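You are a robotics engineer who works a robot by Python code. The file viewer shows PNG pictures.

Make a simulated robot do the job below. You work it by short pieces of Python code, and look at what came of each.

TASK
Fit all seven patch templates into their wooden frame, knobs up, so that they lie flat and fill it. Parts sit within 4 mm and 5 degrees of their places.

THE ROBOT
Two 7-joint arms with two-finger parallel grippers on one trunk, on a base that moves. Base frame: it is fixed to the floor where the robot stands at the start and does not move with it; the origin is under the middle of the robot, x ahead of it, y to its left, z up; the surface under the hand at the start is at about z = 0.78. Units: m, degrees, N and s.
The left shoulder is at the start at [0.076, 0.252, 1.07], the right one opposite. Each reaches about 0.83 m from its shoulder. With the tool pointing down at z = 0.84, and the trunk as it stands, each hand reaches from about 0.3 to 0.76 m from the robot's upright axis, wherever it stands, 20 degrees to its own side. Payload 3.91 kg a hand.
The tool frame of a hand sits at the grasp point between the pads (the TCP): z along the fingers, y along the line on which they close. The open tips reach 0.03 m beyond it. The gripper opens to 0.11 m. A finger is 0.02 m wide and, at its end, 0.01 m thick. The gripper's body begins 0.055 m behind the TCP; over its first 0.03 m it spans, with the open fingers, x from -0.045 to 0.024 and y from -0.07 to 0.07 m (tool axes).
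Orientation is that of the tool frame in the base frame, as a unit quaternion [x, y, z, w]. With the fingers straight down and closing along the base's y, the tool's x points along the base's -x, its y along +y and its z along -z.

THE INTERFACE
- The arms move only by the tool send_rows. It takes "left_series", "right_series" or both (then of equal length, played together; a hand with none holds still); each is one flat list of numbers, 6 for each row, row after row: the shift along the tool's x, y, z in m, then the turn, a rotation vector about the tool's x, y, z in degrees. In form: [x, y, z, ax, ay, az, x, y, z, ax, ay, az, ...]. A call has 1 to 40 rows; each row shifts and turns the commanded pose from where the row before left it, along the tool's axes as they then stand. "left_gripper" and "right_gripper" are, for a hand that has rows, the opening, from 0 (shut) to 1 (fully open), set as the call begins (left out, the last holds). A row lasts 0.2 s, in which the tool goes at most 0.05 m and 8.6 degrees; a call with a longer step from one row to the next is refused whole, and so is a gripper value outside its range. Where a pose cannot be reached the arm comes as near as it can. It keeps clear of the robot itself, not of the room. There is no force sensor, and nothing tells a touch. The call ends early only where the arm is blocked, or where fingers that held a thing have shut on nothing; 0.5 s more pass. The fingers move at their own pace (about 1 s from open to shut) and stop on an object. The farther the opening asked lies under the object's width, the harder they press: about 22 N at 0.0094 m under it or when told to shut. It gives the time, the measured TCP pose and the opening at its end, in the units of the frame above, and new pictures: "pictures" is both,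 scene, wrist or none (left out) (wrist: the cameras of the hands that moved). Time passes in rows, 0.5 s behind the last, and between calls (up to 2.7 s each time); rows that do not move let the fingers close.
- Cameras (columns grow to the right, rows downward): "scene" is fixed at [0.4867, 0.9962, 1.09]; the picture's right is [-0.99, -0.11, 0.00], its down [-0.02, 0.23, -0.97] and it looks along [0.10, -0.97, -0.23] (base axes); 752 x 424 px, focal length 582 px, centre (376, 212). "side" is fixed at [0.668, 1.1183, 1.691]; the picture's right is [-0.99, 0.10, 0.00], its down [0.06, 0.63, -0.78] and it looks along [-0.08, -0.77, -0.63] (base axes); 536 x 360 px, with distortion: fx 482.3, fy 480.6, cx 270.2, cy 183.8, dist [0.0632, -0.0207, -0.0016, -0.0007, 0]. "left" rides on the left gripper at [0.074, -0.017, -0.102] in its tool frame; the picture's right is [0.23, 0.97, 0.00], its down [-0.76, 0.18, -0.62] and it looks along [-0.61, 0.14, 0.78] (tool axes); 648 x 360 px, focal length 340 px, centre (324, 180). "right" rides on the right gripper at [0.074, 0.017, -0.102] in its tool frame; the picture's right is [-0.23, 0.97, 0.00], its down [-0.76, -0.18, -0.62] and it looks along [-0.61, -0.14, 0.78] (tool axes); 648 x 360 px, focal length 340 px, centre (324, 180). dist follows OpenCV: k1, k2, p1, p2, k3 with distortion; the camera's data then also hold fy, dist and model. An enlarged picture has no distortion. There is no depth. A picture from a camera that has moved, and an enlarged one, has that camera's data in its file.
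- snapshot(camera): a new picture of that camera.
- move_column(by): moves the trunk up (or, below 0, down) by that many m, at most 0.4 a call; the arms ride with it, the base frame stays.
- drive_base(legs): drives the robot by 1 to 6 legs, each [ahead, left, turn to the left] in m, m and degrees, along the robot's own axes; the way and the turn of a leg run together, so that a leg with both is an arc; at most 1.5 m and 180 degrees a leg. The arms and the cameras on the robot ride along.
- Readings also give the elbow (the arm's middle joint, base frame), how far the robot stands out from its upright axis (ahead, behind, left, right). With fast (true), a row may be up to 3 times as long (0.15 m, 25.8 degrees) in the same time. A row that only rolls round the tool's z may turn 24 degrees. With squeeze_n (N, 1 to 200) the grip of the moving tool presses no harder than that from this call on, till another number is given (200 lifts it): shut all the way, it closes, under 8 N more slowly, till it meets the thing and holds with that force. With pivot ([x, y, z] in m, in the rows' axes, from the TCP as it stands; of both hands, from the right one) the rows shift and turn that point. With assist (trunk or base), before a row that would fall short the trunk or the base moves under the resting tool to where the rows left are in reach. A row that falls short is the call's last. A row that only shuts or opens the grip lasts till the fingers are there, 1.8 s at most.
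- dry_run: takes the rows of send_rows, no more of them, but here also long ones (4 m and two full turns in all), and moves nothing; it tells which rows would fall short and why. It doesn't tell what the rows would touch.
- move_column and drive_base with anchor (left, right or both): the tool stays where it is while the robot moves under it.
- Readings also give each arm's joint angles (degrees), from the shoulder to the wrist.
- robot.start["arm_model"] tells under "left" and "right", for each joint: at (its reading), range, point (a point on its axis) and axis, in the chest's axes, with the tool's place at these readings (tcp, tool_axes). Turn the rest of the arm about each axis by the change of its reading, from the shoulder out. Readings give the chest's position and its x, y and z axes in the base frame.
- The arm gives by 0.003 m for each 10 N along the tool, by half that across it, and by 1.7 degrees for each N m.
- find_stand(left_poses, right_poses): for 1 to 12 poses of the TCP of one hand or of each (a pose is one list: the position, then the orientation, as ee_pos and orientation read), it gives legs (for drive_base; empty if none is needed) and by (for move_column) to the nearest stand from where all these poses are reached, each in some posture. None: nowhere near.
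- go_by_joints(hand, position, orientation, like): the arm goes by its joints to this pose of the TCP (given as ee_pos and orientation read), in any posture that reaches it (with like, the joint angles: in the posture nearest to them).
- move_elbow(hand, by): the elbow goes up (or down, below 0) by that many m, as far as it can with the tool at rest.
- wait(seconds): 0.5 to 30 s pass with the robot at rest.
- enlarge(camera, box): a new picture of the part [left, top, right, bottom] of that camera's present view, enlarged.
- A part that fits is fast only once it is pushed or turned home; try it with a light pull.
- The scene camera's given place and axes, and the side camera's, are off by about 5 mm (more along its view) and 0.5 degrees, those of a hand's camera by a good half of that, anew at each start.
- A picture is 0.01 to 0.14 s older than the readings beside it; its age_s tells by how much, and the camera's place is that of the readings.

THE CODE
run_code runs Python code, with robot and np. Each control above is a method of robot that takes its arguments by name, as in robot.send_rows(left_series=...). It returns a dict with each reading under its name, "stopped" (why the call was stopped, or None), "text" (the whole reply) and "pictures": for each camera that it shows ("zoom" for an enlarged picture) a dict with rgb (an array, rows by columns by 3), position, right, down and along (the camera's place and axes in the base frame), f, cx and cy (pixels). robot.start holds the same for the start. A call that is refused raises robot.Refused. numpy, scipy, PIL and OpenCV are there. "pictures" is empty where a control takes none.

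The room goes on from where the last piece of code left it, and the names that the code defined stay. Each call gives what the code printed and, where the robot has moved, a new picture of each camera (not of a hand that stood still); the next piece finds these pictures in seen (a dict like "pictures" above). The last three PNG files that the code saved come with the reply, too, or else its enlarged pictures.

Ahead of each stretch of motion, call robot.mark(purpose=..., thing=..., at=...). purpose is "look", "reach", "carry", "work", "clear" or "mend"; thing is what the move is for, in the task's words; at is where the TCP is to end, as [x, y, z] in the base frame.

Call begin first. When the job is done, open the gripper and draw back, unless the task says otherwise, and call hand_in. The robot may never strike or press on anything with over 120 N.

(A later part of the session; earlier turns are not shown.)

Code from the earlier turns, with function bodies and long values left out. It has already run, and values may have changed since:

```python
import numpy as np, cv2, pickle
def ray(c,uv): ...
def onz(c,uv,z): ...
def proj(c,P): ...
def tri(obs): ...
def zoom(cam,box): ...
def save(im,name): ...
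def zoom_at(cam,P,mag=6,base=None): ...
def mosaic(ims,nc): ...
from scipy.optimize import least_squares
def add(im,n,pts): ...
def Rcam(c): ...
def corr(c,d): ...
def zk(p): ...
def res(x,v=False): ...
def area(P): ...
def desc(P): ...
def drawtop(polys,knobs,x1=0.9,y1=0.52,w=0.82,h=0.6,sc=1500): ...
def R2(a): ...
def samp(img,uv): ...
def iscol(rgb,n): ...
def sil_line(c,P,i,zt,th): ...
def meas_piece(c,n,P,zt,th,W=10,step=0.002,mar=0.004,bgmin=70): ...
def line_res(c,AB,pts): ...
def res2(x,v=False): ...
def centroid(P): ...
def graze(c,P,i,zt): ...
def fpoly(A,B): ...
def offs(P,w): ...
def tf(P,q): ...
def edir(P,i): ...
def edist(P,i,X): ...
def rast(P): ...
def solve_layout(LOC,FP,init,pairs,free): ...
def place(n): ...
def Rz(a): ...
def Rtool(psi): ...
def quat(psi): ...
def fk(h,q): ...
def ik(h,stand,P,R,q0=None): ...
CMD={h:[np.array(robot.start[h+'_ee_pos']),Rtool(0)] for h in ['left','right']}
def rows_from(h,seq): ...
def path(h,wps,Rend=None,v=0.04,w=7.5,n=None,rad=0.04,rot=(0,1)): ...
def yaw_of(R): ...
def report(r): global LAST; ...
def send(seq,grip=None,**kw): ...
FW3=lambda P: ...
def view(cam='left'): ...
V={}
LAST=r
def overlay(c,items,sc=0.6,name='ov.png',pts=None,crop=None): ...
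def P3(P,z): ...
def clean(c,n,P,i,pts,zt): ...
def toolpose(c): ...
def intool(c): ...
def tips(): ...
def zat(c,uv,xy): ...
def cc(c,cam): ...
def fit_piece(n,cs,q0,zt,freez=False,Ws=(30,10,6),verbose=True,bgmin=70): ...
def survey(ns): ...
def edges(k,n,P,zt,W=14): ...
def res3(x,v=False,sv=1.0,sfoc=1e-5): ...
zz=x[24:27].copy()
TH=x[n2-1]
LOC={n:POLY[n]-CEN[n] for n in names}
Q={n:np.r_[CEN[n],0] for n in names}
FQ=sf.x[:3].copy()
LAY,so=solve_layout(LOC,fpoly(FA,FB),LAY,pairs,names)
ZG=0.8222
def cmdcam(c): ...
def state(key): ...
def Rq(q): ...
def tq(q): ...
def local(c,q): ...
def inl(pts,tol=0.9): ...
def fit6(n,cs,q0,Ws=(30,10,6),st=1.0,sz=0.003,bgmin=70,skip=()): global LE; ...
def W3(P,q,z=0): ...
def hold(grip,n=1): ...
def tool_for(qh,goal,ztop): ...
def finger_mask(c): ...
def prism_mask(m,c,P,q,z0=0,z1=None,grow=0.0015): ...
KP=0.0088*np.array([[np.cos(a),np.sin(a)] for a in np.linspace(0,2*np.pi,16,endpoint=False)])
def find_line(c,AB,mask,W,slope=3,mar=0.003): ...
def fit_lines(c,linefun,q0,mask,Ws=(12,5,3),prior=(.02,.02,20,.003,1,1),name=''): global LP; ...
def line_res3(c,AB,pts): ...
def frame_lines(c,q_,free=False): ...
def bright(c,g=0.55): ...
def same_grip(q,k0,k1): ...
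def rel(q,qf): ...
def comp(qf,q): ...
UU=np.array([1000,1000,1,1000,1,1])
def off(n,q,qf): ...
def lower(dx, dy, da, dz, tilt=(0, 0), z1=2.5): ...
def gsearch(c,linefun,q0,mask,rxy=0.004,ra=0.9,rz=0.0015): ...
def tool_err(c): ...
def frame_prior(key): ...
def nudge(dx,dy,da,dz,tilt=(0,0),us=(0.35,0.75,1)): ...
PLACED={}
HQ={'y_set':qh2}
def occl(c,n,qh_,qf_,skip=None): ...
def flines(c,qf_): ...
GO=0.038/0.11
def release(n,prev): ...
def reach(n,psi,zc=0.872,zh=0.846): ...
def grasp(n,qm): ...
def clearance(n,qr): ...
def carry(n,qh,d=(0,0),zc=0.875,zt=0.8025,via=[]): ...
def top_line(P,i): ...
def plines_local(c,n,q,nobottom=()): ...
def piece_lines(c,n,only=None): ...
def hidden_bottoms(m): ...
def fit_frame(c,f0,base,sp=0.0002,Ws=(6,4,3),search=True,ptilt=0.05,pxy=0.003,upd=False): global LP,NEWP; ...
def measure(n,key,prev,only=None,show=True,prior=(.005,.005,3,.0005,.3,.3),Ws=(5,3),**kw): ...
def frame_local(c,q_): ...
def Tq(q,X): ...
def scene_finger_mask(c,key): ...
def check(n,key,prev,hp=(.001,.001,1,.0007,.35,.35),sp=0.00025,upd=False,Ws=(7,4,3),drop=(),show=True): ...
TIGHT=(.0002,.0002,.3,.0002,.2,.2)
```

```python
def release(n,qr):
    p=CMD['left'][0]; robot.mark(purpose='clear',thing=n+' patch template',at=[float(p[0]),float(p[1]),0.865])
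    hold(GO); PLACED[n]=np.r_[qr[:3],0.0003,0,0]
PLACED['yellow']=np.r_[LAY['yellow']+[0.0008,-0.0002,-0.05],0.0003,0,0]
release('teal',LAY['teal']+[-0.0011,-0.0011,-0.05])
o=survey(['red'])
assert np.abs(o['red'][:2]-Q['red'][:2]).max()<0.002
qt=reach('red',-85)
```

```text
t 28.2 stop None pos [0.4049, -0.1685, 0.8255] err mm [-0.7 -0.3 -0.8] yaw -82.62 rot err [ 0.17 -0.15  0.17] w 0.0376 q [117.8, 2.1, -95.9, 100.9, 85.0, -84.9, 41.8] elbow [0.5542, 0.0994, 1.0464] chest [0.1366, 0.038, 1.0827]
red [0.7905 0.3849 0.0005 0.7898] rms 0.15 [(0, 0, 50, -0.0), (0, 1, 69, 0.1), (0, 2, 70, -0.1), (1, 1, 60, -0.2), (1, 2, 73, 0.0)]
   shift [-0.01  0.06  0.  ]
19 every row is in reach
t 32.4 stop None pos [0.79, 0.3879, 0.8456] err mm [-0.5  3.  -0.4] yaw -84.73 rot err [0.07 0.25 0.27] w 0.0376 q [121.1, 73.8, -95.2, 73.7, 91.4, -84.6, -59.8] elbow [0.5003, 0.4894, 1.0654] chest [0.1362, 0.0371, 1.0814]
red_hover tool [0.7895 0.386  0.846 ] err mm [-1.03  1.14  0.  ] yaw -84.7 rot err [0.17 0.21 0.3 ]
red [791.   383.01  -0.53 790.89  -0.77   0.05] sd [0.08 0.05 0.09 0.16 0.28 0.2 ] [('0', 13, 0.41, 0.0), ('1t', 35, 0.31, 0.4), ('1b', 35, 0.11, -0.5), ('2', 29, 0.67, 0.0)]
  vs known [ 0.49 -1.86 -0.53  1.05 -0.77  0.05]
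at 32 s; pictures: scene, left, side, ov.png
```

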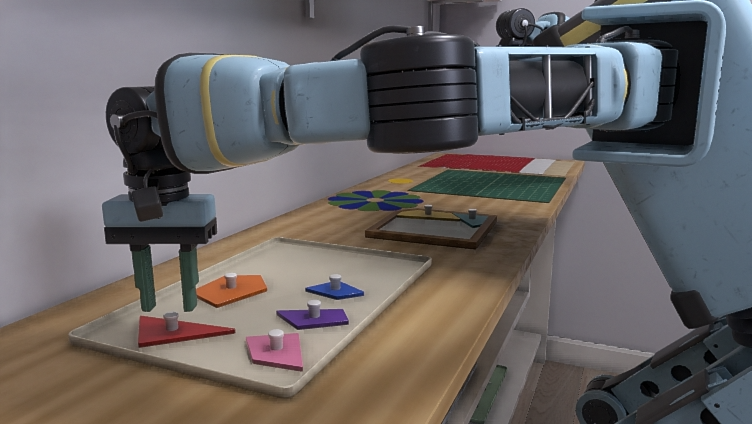

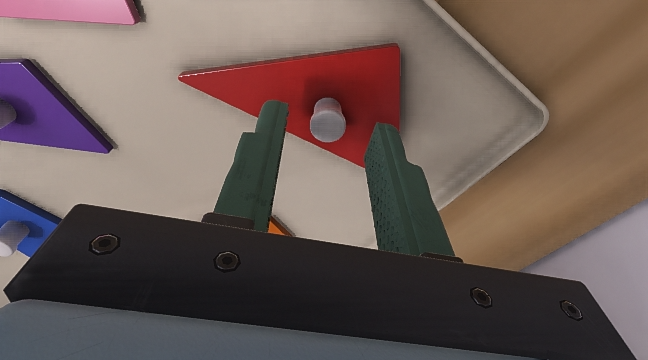

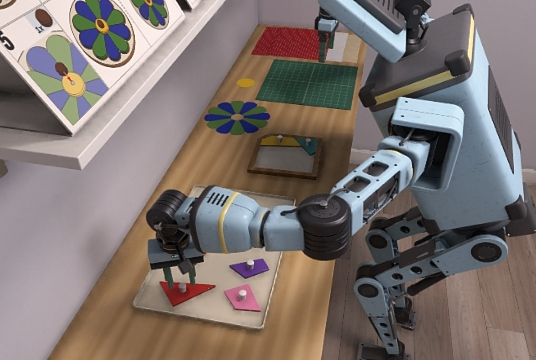

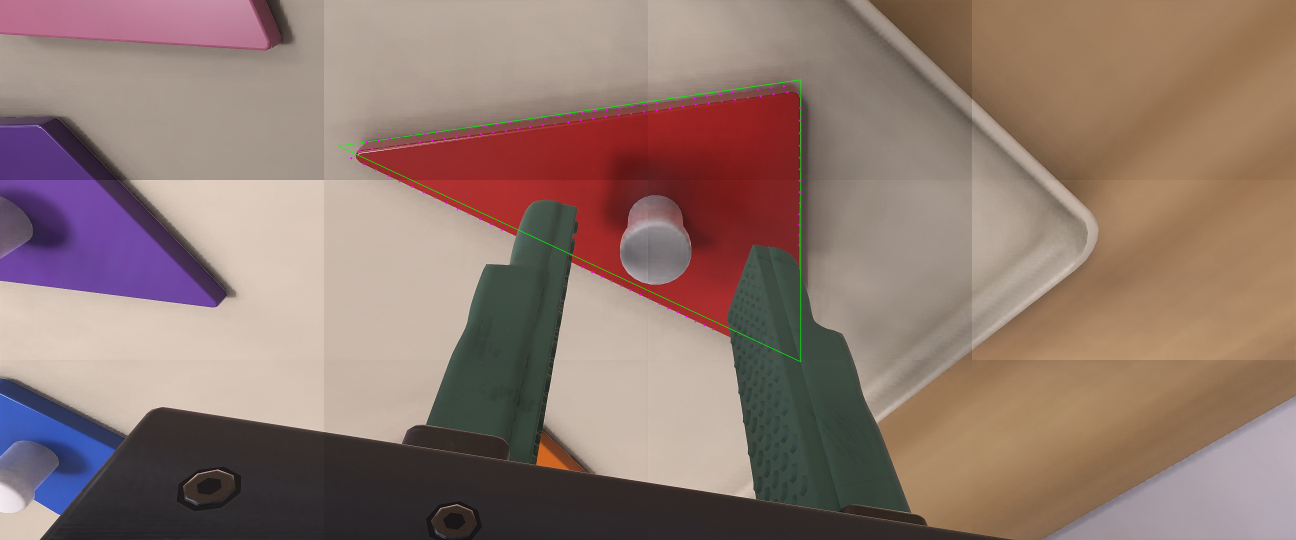

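```python
def plines_local(c,n,q,nobottom=()):
    cl=local(c,q); out={}; P=LOC[n]
    for i in range(len(P)):
        g=graze(cl,P,i,0)
        if g<=0: out[f'{i}']=sil_line(cl,P,i,0,TH)[0]
        else:
            out[f'{i}t']=top_line(P,i)
            if g>0.24 and i not in nobottom: out[f'{i}b']=sil_line(cl,P,i,0,TH)[0]
    return out
def gripfit(n,key,drop=()):
    c=cmdcam(V[key]); dp,dr=tool_err(key); p=V[key]['cmd'][0]; q0=np.r_[p[:2],Q[n][2]-dr[2],zz[0]-0.5*dp[2],-dr[:2]]
    mk=prism_mask(finger_mask(c),c,KP,q0,0,0.018,grow=0.002); HL={k:v for k,v in plines_local(c,n,q0).items() if k not in drop}; PL=lambda q:{k:Tq(q,v) for k,v in HL.items()}
    q=gsearch(c,PL,q0,mk,rxy=0.003,ra=0.6,rz=0.0005)
    for W in (4,3):
        E=[(k,f[0]) for k,AB in PL(q).items() for f in [find_line(c,AB,mk,W,slope=2)] if f and f[1]>0.05]
        rr=lambda x:[line_res3(c,PL(x)[k],p_) for k,p_ in E]
        q=least_squares(lambda x:np.concatenate([e[[0,-1]]*min(1,np.sqrt(len(e)/12)) for e in rr(x)]+[(x-q0)/[.002,.002,1,.0005,.1,.1]]),q,x_scale='jac',loss='soft_l1').x
    print('grip',((q-q0)*UU).round(2),[(k,len(p_),round(float(e.mean()),1)) for (k,p_),e in zip(E,rr(q))]); HQ[key]=q
    overlay(bright(c,0.7),[],pts=np.concatenate([e[1] for e in E]),sc=0.8,name='grip.png',crop=(600,0,2100,950)); return q
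def grasp(n,qm):
    t=0.5*(Q[n][:2]+qm[:2]); send(path('left',[[*t,ZG]],v=0.009))
    hold(0); state(n+'_grip'); return gripfit(n,n+'_grip')
qh=grasp('red',qt)
assert 0.013<LAST['left_width']<0.018 and np.abs(qh[:2]-Q['red'][:2]).max()<0.003
carry('red',qh,d=(-0.27,0.5))
qr=check('red','red_over','red_grip',hp=(.0005,.0005,.5,.0005,.3,.3),Ws=(4,3,3))
```

```text
t 33.5 stop None pos [0.7898, 0.3854, 0.8215] err mm [-1.   1.5 -0.7] yaw -84.57 rot err [0.23 0.25 0.43] w 0.0376 q [118.1, 73.1, -95.5, 73.2, 91.5, -81.3, -59.5] elbow [0.5046, 0.4875, 1.0577] chest [0.1362, 0.0371, 1.0814]
t 34.3 stop None pos [0.7898, 0.3854, 0.8217] err mm [-1.   1.5 -0.5] yaw -84.57 rot err [0.23 0.25 0.43] w 0.0154 q [118.1, 73.1, -95.5, 73.2, 91.5, -81.3, -59.5] elbow [0.5046, 0.4875, 1.0577] chest [0.1362, 0.037, 1.0814]
red_grip tool [0.7883 0.3827 0.821 ] err mm [-2.5  -1.21 -1.19] yaw -84.68 rot err [0.23 0.24 0.32]
grip [-0.35  1.05 -0.02  1.38 -0.01 -0.01] [('0', 21, 0.2), ('1t', 35, 0.6), ('1b', 35, -0.6), ('2', 20, 0.3)]
21 every row is in reach
t 38.8 stop None pos [0.4389, -0.0619, 0.8347] err mm [0.8 0.3 1.6] yaw -36.36 rot err [ 0.25  0.4  -0.06] w 0.0154 q [118.5, 21.3, -95.5, 120.3, 84.4, -85.6, 88.0] elbow [0.5884, 0.2066, 1.0488] chest [0.1365, 0.0376, 1.0808]
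red_over tool [ 0.439  -0.065   0.8334] err mm [ 0.82 -2.78  0.34] yaw -36.48 rot err [ 0.18  0.41 -0.18]
[('o0', 11, 0.0), ('o3', 45, -0.1), ('i4', 33, -0.3), ('YEL0t', 10, 0.2), ('YEL4t', 8, 1.4), ('YEL4b', 10, -0.9), ('TEA0', 16, -0.2), ('TEA3t', 21, 0.1), ('h0', 21, 0.3), ('h1t', 35, 1.6), ('h1b', 35, -0.7), ('h2', 21, 0.5), ('s0t', 26, -0.5), ('s0b', 26, 0.8), ('s1t', 35, -0.3), ('s2', 24, -0.2)]
frame [ 482.44 -128.57  -15.54  794.61   -0.15   -0.42] slip [ 0.25  0.11  0.08 -0.11  0.05  0.05]
    yellow change [-0.15 -0.04  0.02] off [ 0.65 -0.24 -0.03]
    teal change [-0.08  0.17  0.06] off [-1.18 -0.93  0.01]
OFF [ 0.63 -0.31  0.02  8.29  0.2   0.18] sd [0.13 0.13 0.11 0.12 0.16 0.18]
clear {'w3': 1.41, 'w4': 1.79, 'teal': -0.17} bottom over rim [2.2 2.5 2.1]
at 39 s; pictures: scene, left, side, grip.png, ov.png, zs.png
```

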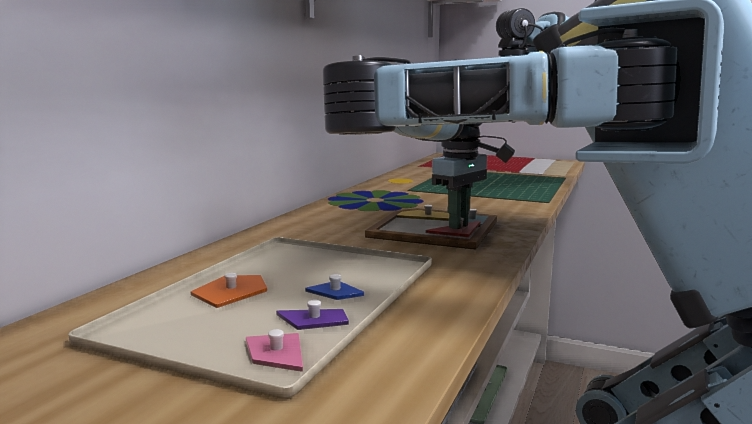

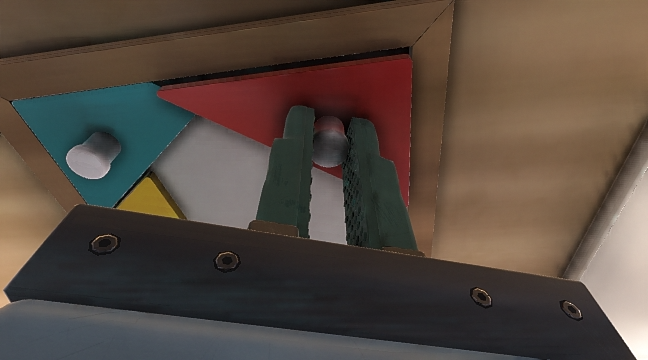

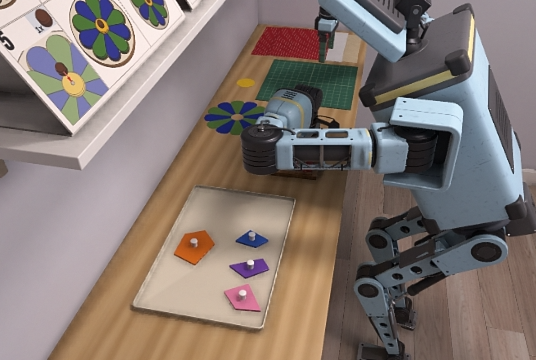

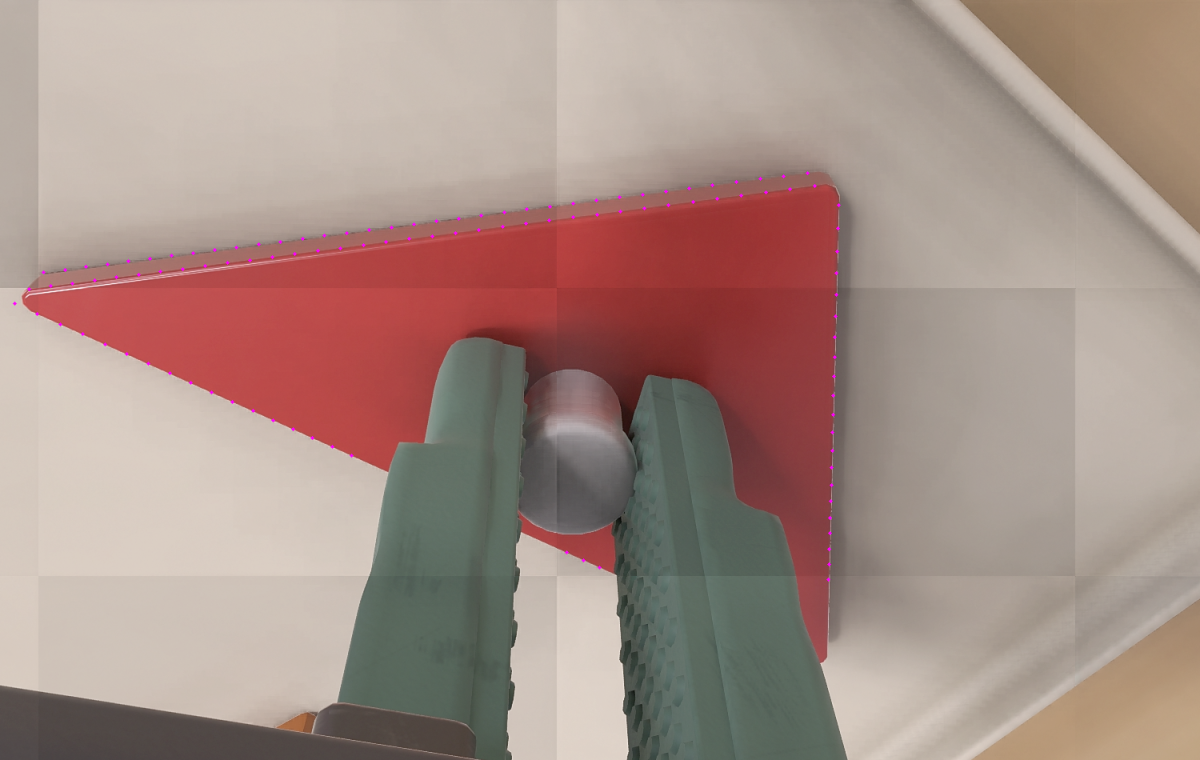

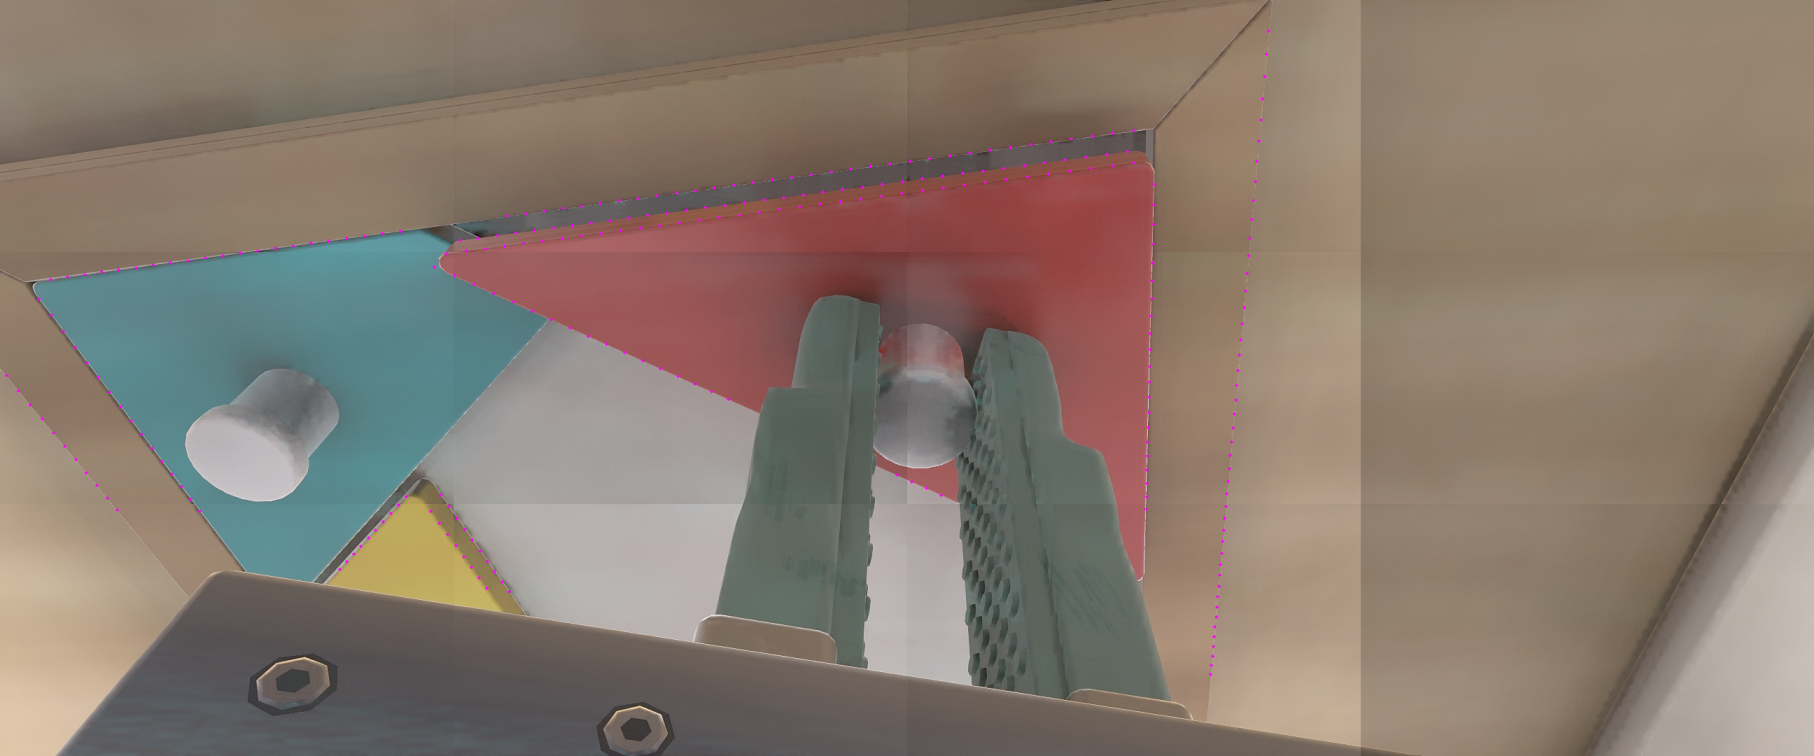

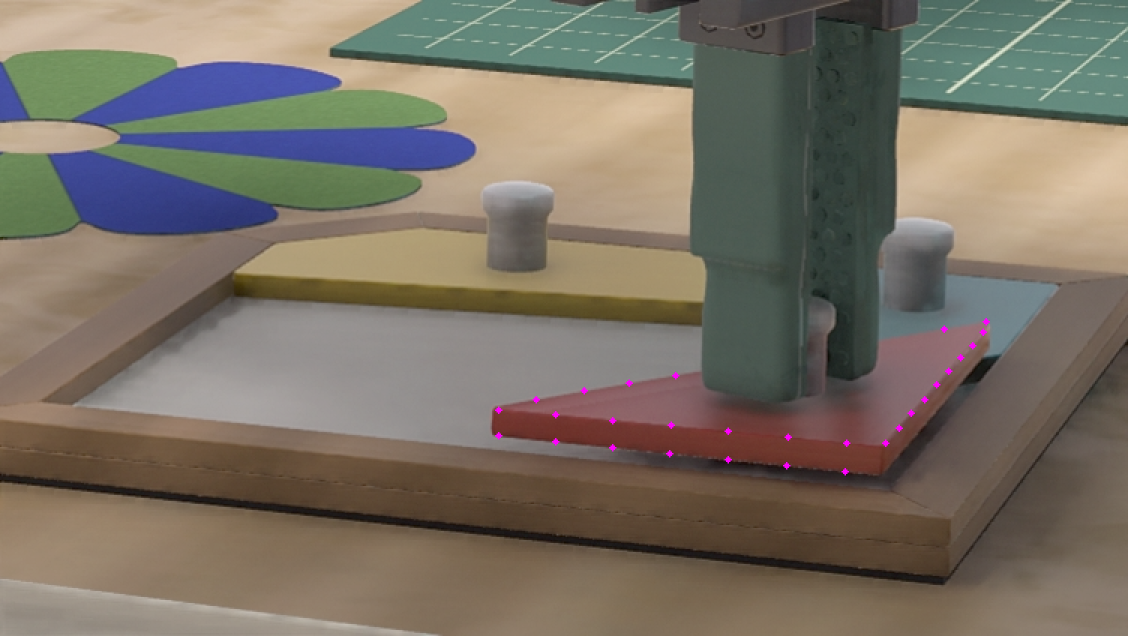

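```python
nudge(-0.9,0.3,0,1.6)
qr=check('red','red_2','red_over',hp=TIGHT,Ws=(4,3,3))
```

```text
t 39.8 stop None pos [0.4384, -0.0628, 0.8319] err mm [ 1.1 -1.1  0.4] yaw -36.36 rot err [ 0.25  0.4  -0.06] w 0.0154 q [118.8, 21.4, -96.4, 120.5, 84.2, -84.8, 88.2] elbow [0.5857, 0.2057, 1.0514] chest [0.1362, 0.0363, 1.0812]
red_2 tool [ 0.4381 -0.062   0.8316] err mm [ 0.79 -0.3   0.14] yaw -36.35 rot err [ 0.26  0.46 -0.04]
[('o0', 10, -0.0), ('o3', 44, -0.1), ('YEL0t', 8, 0.2), ('YEL4t', 7, 1.6), ('YEL4b', 9, -0.9), ('TEA0', 15, -0.2), ('TEA3t', 21, 0.0), ('h0', 21, 0.2), ('h1t', 35, 0.3), ('h1b', 35, -0.2), ('h2', 21, 0.4), ('s0t', 26, -0.3), ('s0b', 26, 0.4), ('s1t', 35, 0.2), ('s2', 24, -0.2)]
frame [ 482.22 -129.3   -15.57  795.14   -0.2    -0.43] slip [ 0.07 -0.02  0.03 -0.04  0.06  0.  ]
    yellow change [-0.13 -0.03  0.02] off [ 0.67 -0.23 -0.03]
    teal change [-0.01  0.17  0.06] off [-1.11 -0.93  0.01]
OFF [-0.23  0.72  0.08  6.18  0.3   0.21] sd [0.18 0.11 0.09 0.1  0.12 0.13]
clear {'w3': 0.41, 'w4': 0.9, 'teal': 1.06} bottom over rim [ 0.2  0.5 -0.1]
at 40 s; pictures: scene, side, ov.png, zs.png
```

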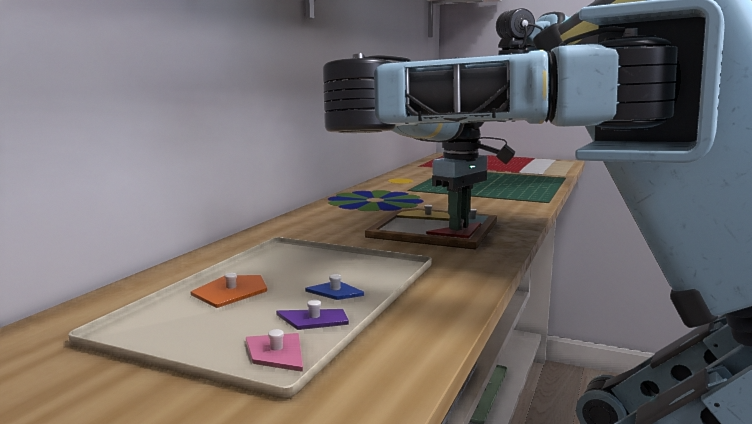

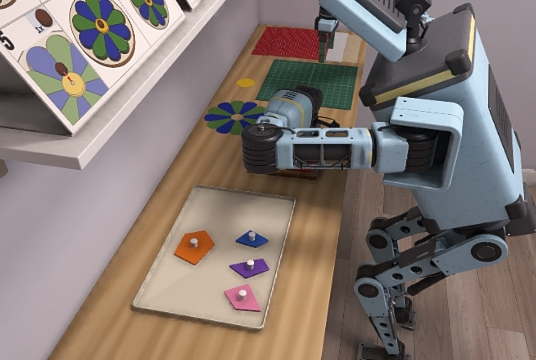

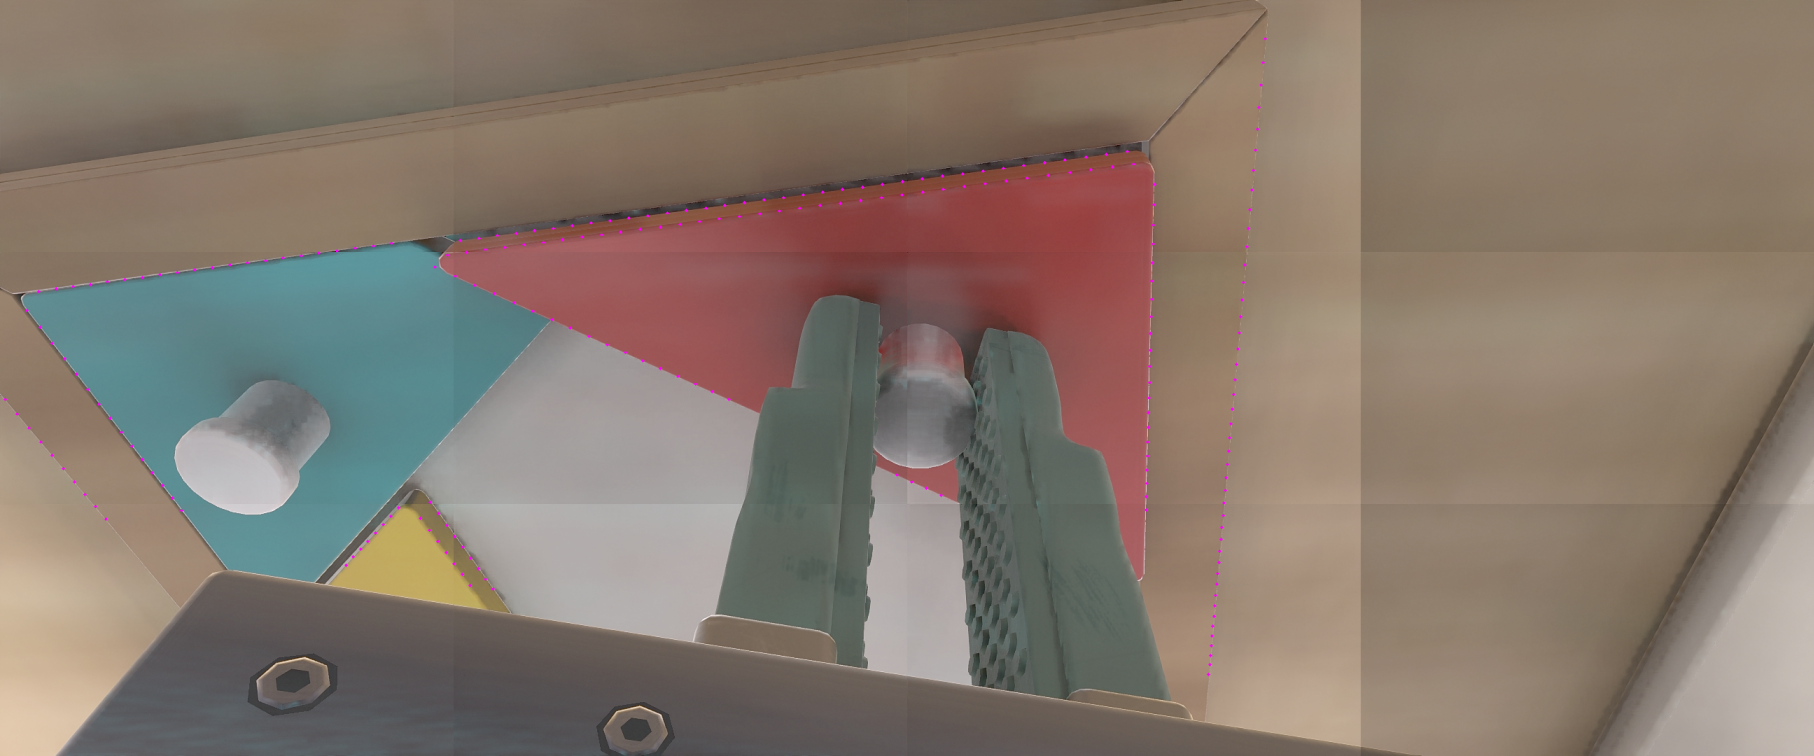

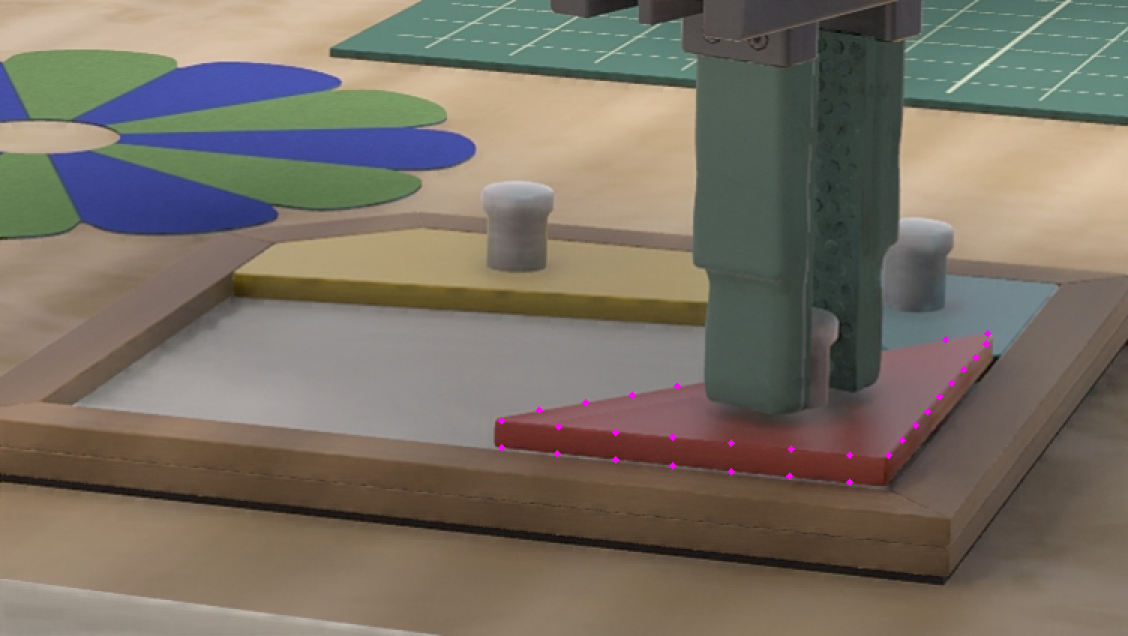

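```python
def seat(dz,pre=(0,0),post=(0,0),da=0):
    p,R=CMD['left']; f=lambda d:np.r_[R2(FQ[2])@np.array(d,float),0]/1000; Rn=Rz(da)@R
    return send([(p+f(pre)+f(post)*u-[0,0,dz*z/1000],Rn) for z,u in [(0.1,0),(0.3,0),(0.55,0),(0.8,0.4),(0.95,0.85),(1,1)]])
seat(6.0,pre=(0,-0.25),post=(-0.7,0.4))
qr=check('red','red_set','red_2',hp=(.0003,.0003,.5,.0003,1,1),Ws=(5,3,3))
```

```text
t 41.3 stop None pos [0.4378, -0.0616, 0.8253] err mm [ 1.1 -0.3 -0.2] yaw -36.36 rot err [ 0.25  0.4  -0.06] w 0.0154 q [118.2, 21.3, -96.9, 120.3, 83.4, -84.5, 88.2] elbow [0.5864, 0.208, 1.0496] chest [0.1362, 0.0363, 1.0812]
red_set tool [ 0.4373 -0.0626  0.8272] err mm [ 0.56 -1.24  1.76] yaw -36.32 rot err [ 0.18  0.39 -0.02]
[('o0', 7, -0.1), ('o3', 42, -0.1), ('YEL0t', 6, 0.3), ('YEL4t', 5, 1.4), ('YEL4b', 7, -0.8), ('TEA0', 13, 0.6), ('TEA1', 25, 2.2), ('TEA3t', 21, 0.9), ('h0', 21, 0.5), ('h1t', 35, 0.1), ('h2', 21, 0.1), ('s0t', 26, -0.1), ('s1t', 35, 0.3), ('s2', 24, -0.1)]
frame [ 481.95 -128.66  -15.58  794.72   -0.3    -0.38] slip [-0.09  0.05 -0.11  0.13 -0.35  0.17]
    yellow change [-0.15 -0.07  0.07] off [ 0.65 -0.27  0.02]
    teal change [ 0.04  0.24 -0.01] off [-1.06 -0.86 -0.06]
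OFF [-0.64  0.35 -0.02  0.82  0.02  0.27] sd [0.2  0.13 0.13 0.13 0.19 0.17]
clear {'w3': 0.73, 'w4': 0.51, 'teal': 1.3} bottom over rim [-5.4 -5.  -5.1]
at 41 s; pictures: scene, left, side, ov.png, zs.png
```

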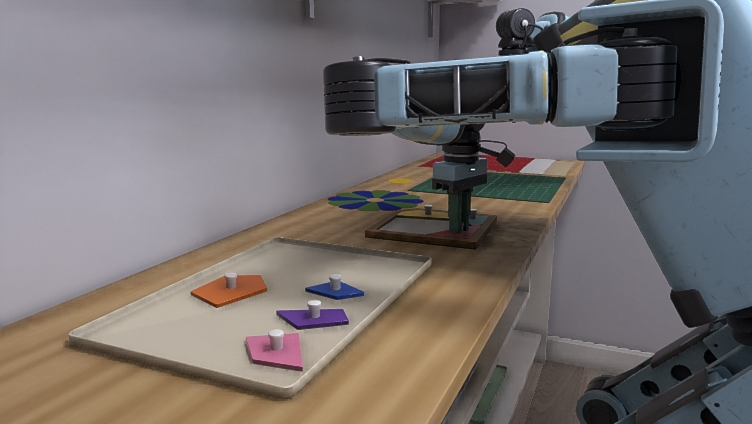

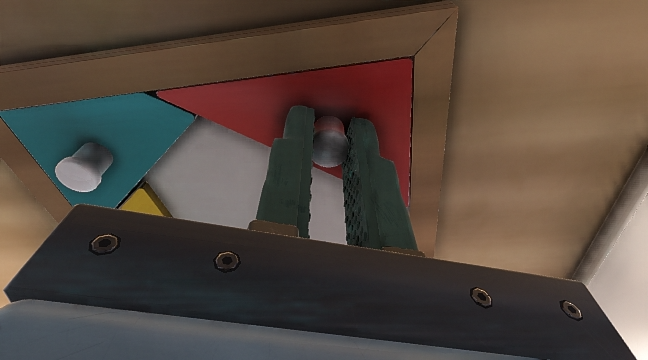

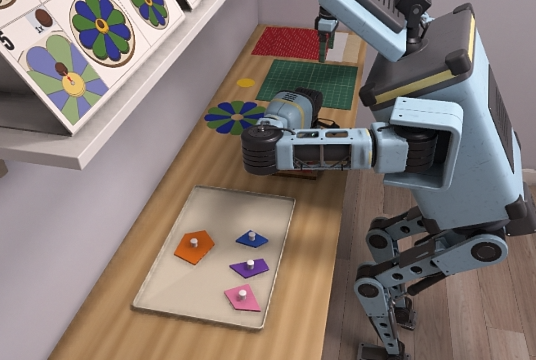

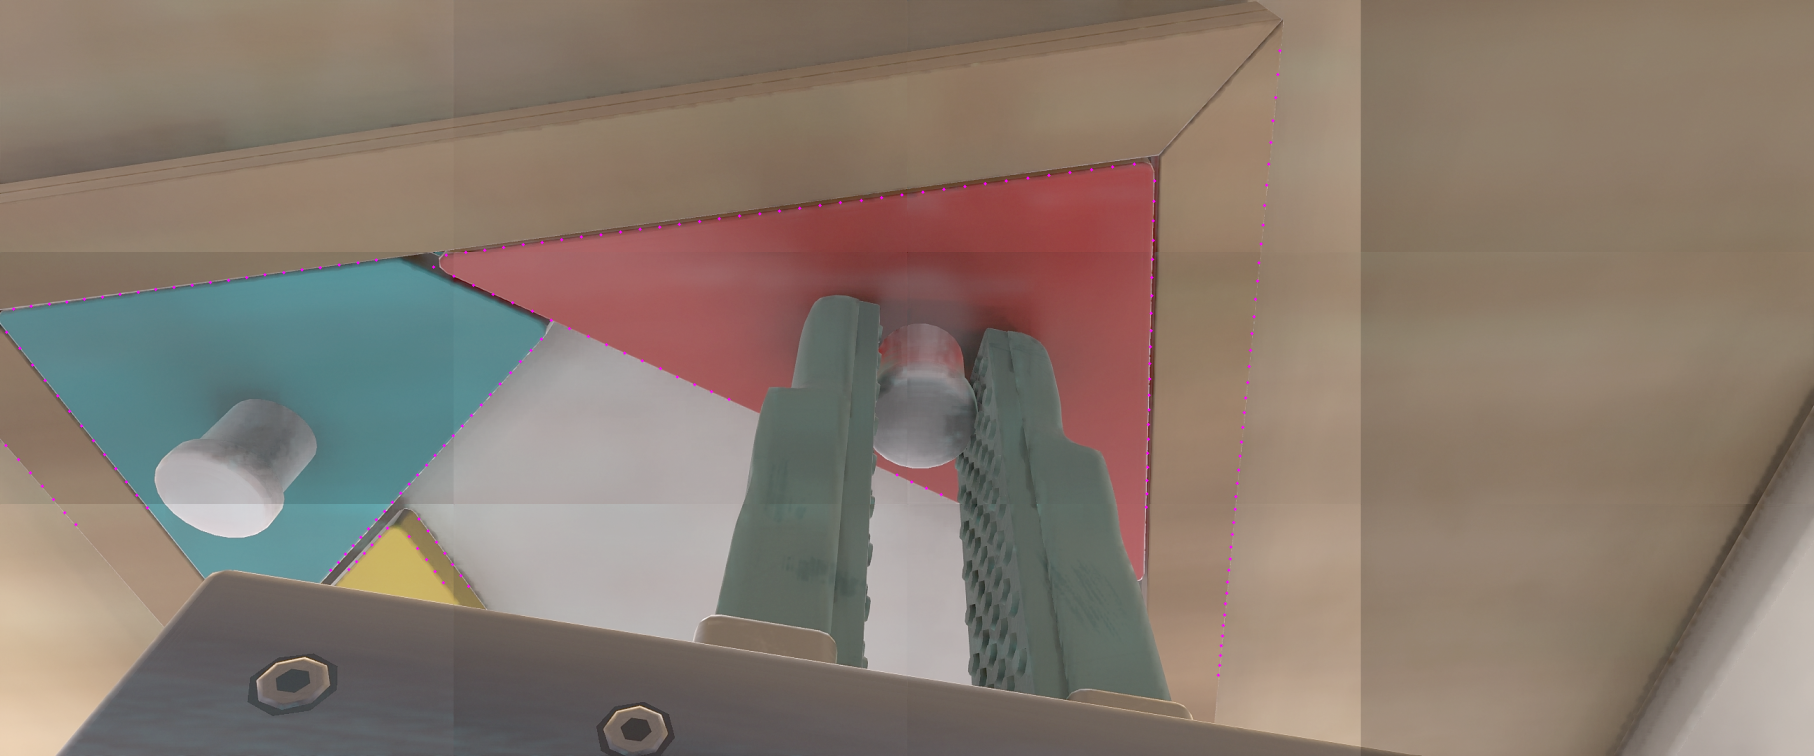

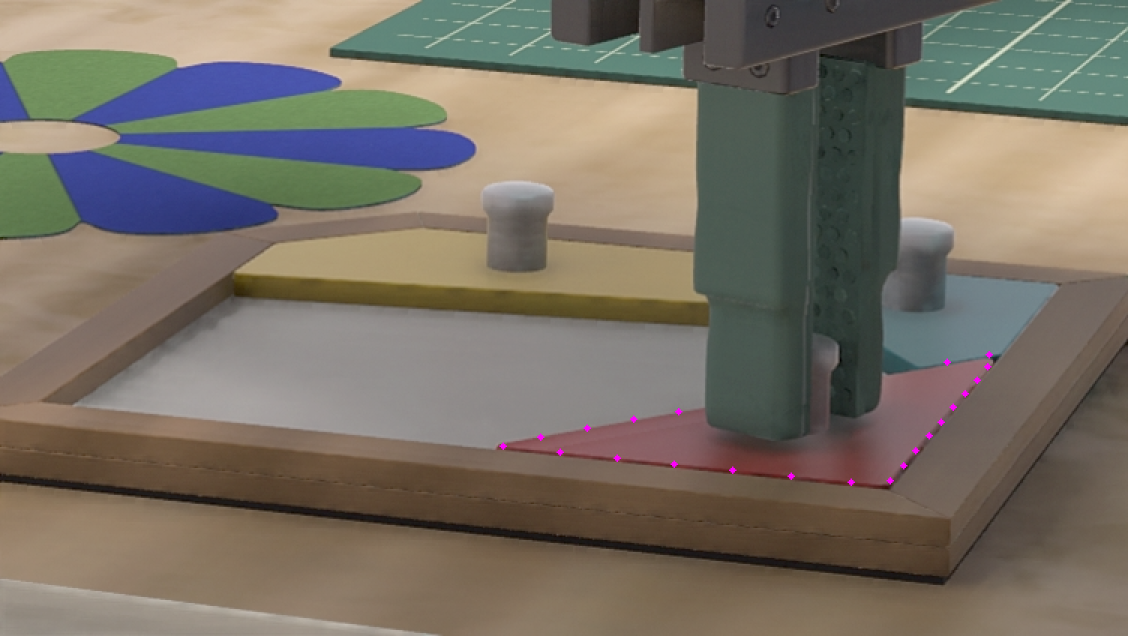

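```python
release('red',qr)
o=survey(['blue'])
assert np.abs(o['blue'][:2]-Q['blue'][:2]).max()<0.002
qt=reach('blue',-70)
```

```text
t 41.9 stop None pos [0.4378, -0.0616, 0.8253] err mm [ 1.1 -0.3 -0.2] yaw -35.75 rot err [0.11 0.33 0.56] w 0.0384 q [118.1, 21.3, -96.9, 120.4, 83.3, -84.5, 88.8] elbow [0.5864, 0.208, 1.0496] chest [0.1362, 0.0363, 1.0812]
blue [0.6198 0.2359 0.0529 0.7898] rms 0.12 [(0, 0, 25, 0.1), (0, 1, 33, -0.1), (0, 2, 23, 0.2), (0, 3, 33, 0.0), (1, 0, 27, -0.1), (1, 1, 32, -0.0), (1, 2, 23, -0.1), (1, 3, 25, -0.2)]
   shift [ 0.02 -0.04  0.05]
12 every row is in reach
t 44.8 stop None pos [0.6202, 0.2353, 0.845] err mm [ 0.4 -0.6 -1. ] yaw -69.64 rot err [0.26 0.38 0.36] w 0.0384 q [116.7, 78.5, -92.3, 121.6, 85.8, -84.9, -1.3] elbow [0.4803, 0.506, 1.0695] chest [0.136, 0.0378, 1.0866]
blue_hover tool [0.6193 0.2335 0.8451] err mm [-0.46 -2.42 -0.85] yaw -69.56 rot err [0.12 0.3  0.44]
blue [620.71 237.61  -0.41 791.91  -0.09  -0.01] sd [0.04 0.06 0.09 0.17 0.2  0.16] [('0', 11, 0.55, 0.0), ('1t', 13, 0.53, -0.0), ('2t', 12, 0.25, 0.1), ('2b', 12, 0.09, -0.0), ('3', 15, 0.53, -0.0)]
  vs known [ 0.93  1.68 -0.41  2.08 -0.09 -0.01]
at 45 s; pictures: scene, left, side, ov.png
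```

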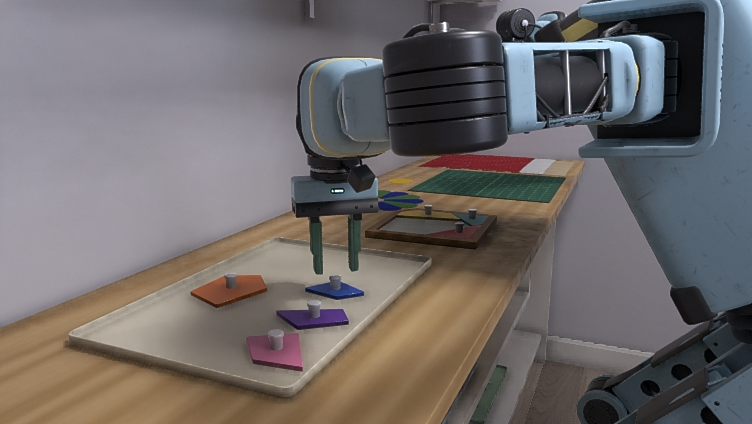

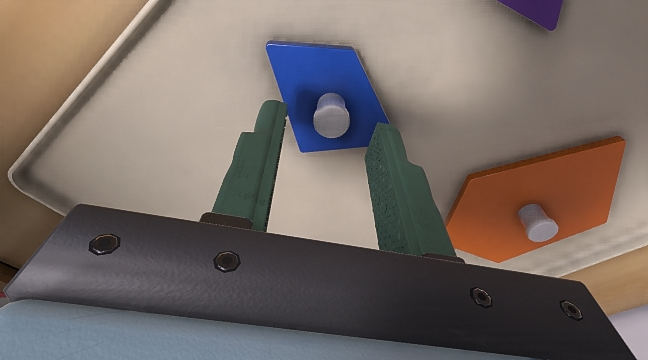

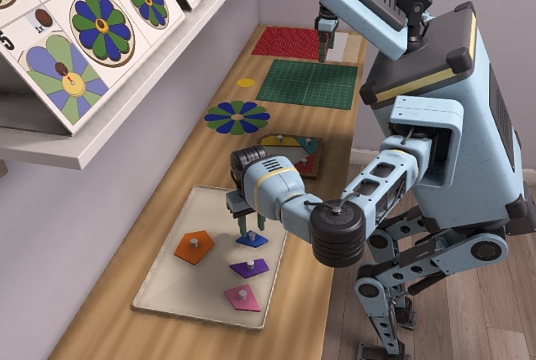

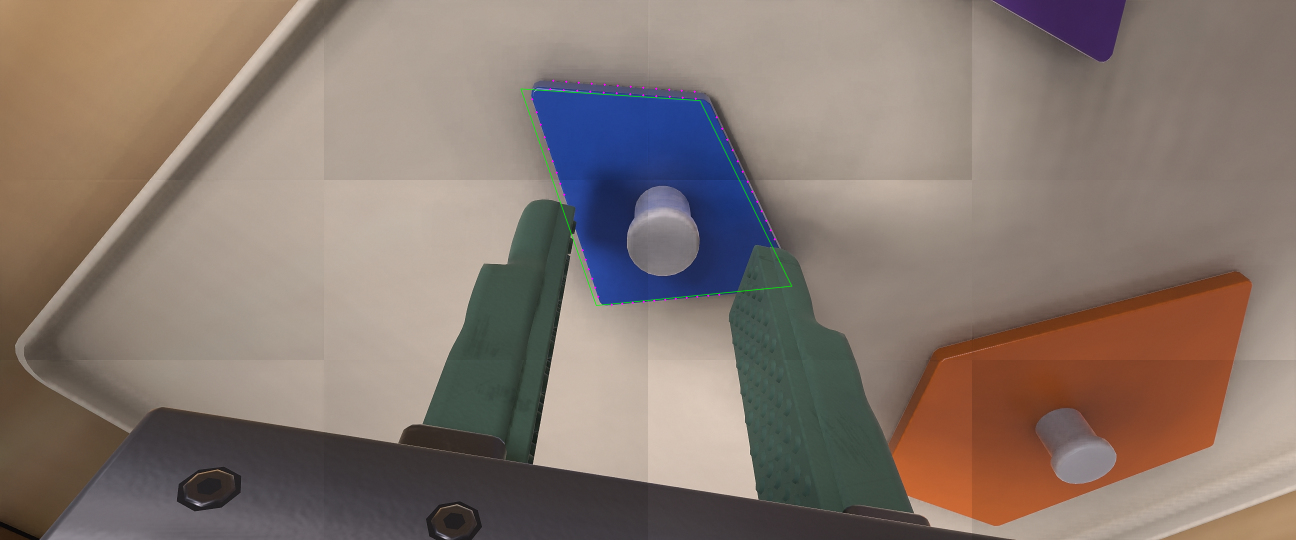

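```python
ZG=0.823
qh=grasp('blue',qt)
assert 0.013<LAST['left_width']<0.018 and np.abs(qh[:2]-Q['blue'][:2]).max()<0.003
carry('blue',qh,d=(-1.0,1.2))
qr=check('blue','blue_over','blue_grip',hp=(.0005,.0005,.5,.0005,.3,.3),Ws=(4,3,3))
```

```text
t 45.8 stop None pos [0.6203, 0.2371, 0.8235] err mm [0.1 0.3 0.5] yaw -69.64 rot err [0.2  0.28 0.36] w 0.0384 q [114.0, 78.4, -93.4, 120.9, 83.4, -81.8, -1.5] elbow [0.4787, 0.5068, 1.0606] chest [0.1361, 0.0376, 1.0866]
t 46.6 stop None pos [0.6202, 0.2372, 0.8235] err mm [-0.   0.4  0.5] yaw -69.64 rot err [0.2  0.28 0.36] w 0.0151 q [114.0, 78.4, -93.4, 120.9, 83.4, -81.8, -1.5] elbow [0.4787, 0.5068, 1.0606] chest [0.1361, 0.0377, 1.0866]
blue_grip tool [0.6195 0.2348 0.8234] err mm [-0.79 -2.02  0.4 ] yaw -69.69 rot err [0.2  0.26 0.31]
grip [-0.03 -0.23  0.06  1.16 -0.01  0.01] [('0', 4, 0.4), ('1t', 14, 0.3), ('2t', 12, -0.2), ('2b', 12, 0.1), ('3', 10, 0.3)]
17 every row is in reach
t 50.2 stop None pos [0.5408, -0.154, 0.8352] err mm [1.2 0.  0.5] yaw -35.02 rot err [ 0.22 -0.07  0.14] w 0.0151 q [115.8, 11.6, -91.6, 88.1, 84.7, -87.4, 66.8] elbow [0.577, 0.1525, 1.0439] chest [0.1355, 0.0378, 1.0874]
blue_over tool [ 0.5391 -0.1547  0.8356] err mm [-0.54 -0.62  0.84] yaw -34.96 rot err [0.38 0.04 0.2 ]
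[('o0', 22, -0.7), ('o1', 16, 0.2), ('i2', 20, -0.1), ('f2', 20, -0.1), ('o2', 31, 0.2), ('i3', 22, 0.7), ('f3', 22, -0.2), ('o3', 27, -0.1), ('YEL1', 20, 1.1), ('YEL2', 12, 0.5), ('YEL3', 3, -0.0), ('YEL4t', 7, 1.9), ('YEL4b', 8, 0.2), ('h0', 4, 0.2), ('h1t', 14, 0.6), ('h2t', 12, 1.1), ('h2b', 12, -1.0), ('h3', 10, 0.9), ('s0', 13, 0.5), ('s1t', 16, -0.4), ('s1b', 18, 1.4), ('s2t', 9, -0.7), ('s2b', 12, 0.8), ('s3', 4, -0.3)]
frame [ 482.32 -129.19  -15.81  793.62   -0.38   -0.06] slip [ 0.01 -0.07 -0.03  0.14 -0.13 -0.18]
    yellow change [ 0.14 -0.16 -0.06] off [ 0.94 -0.36 -0.11]
    teal change [0. 0. 0.] off [-1.1  -1.1  -0.05]
    red change [0. 0. 0.] off [-0.64  0.35 -0.02]
OFF [-0.38  0.9   0.19  8.79  0.35 -0.37] sd [0.16 0.15 0.17 0.13 0.23 0.2 ]
clear {'w2': 1.5, 'yellow': 2.13} bottom over rim [2.8 3.2 2.7 2.4]
at 50 s; pictures: scene, left, side, grip.png, ov.png, zs.png
```

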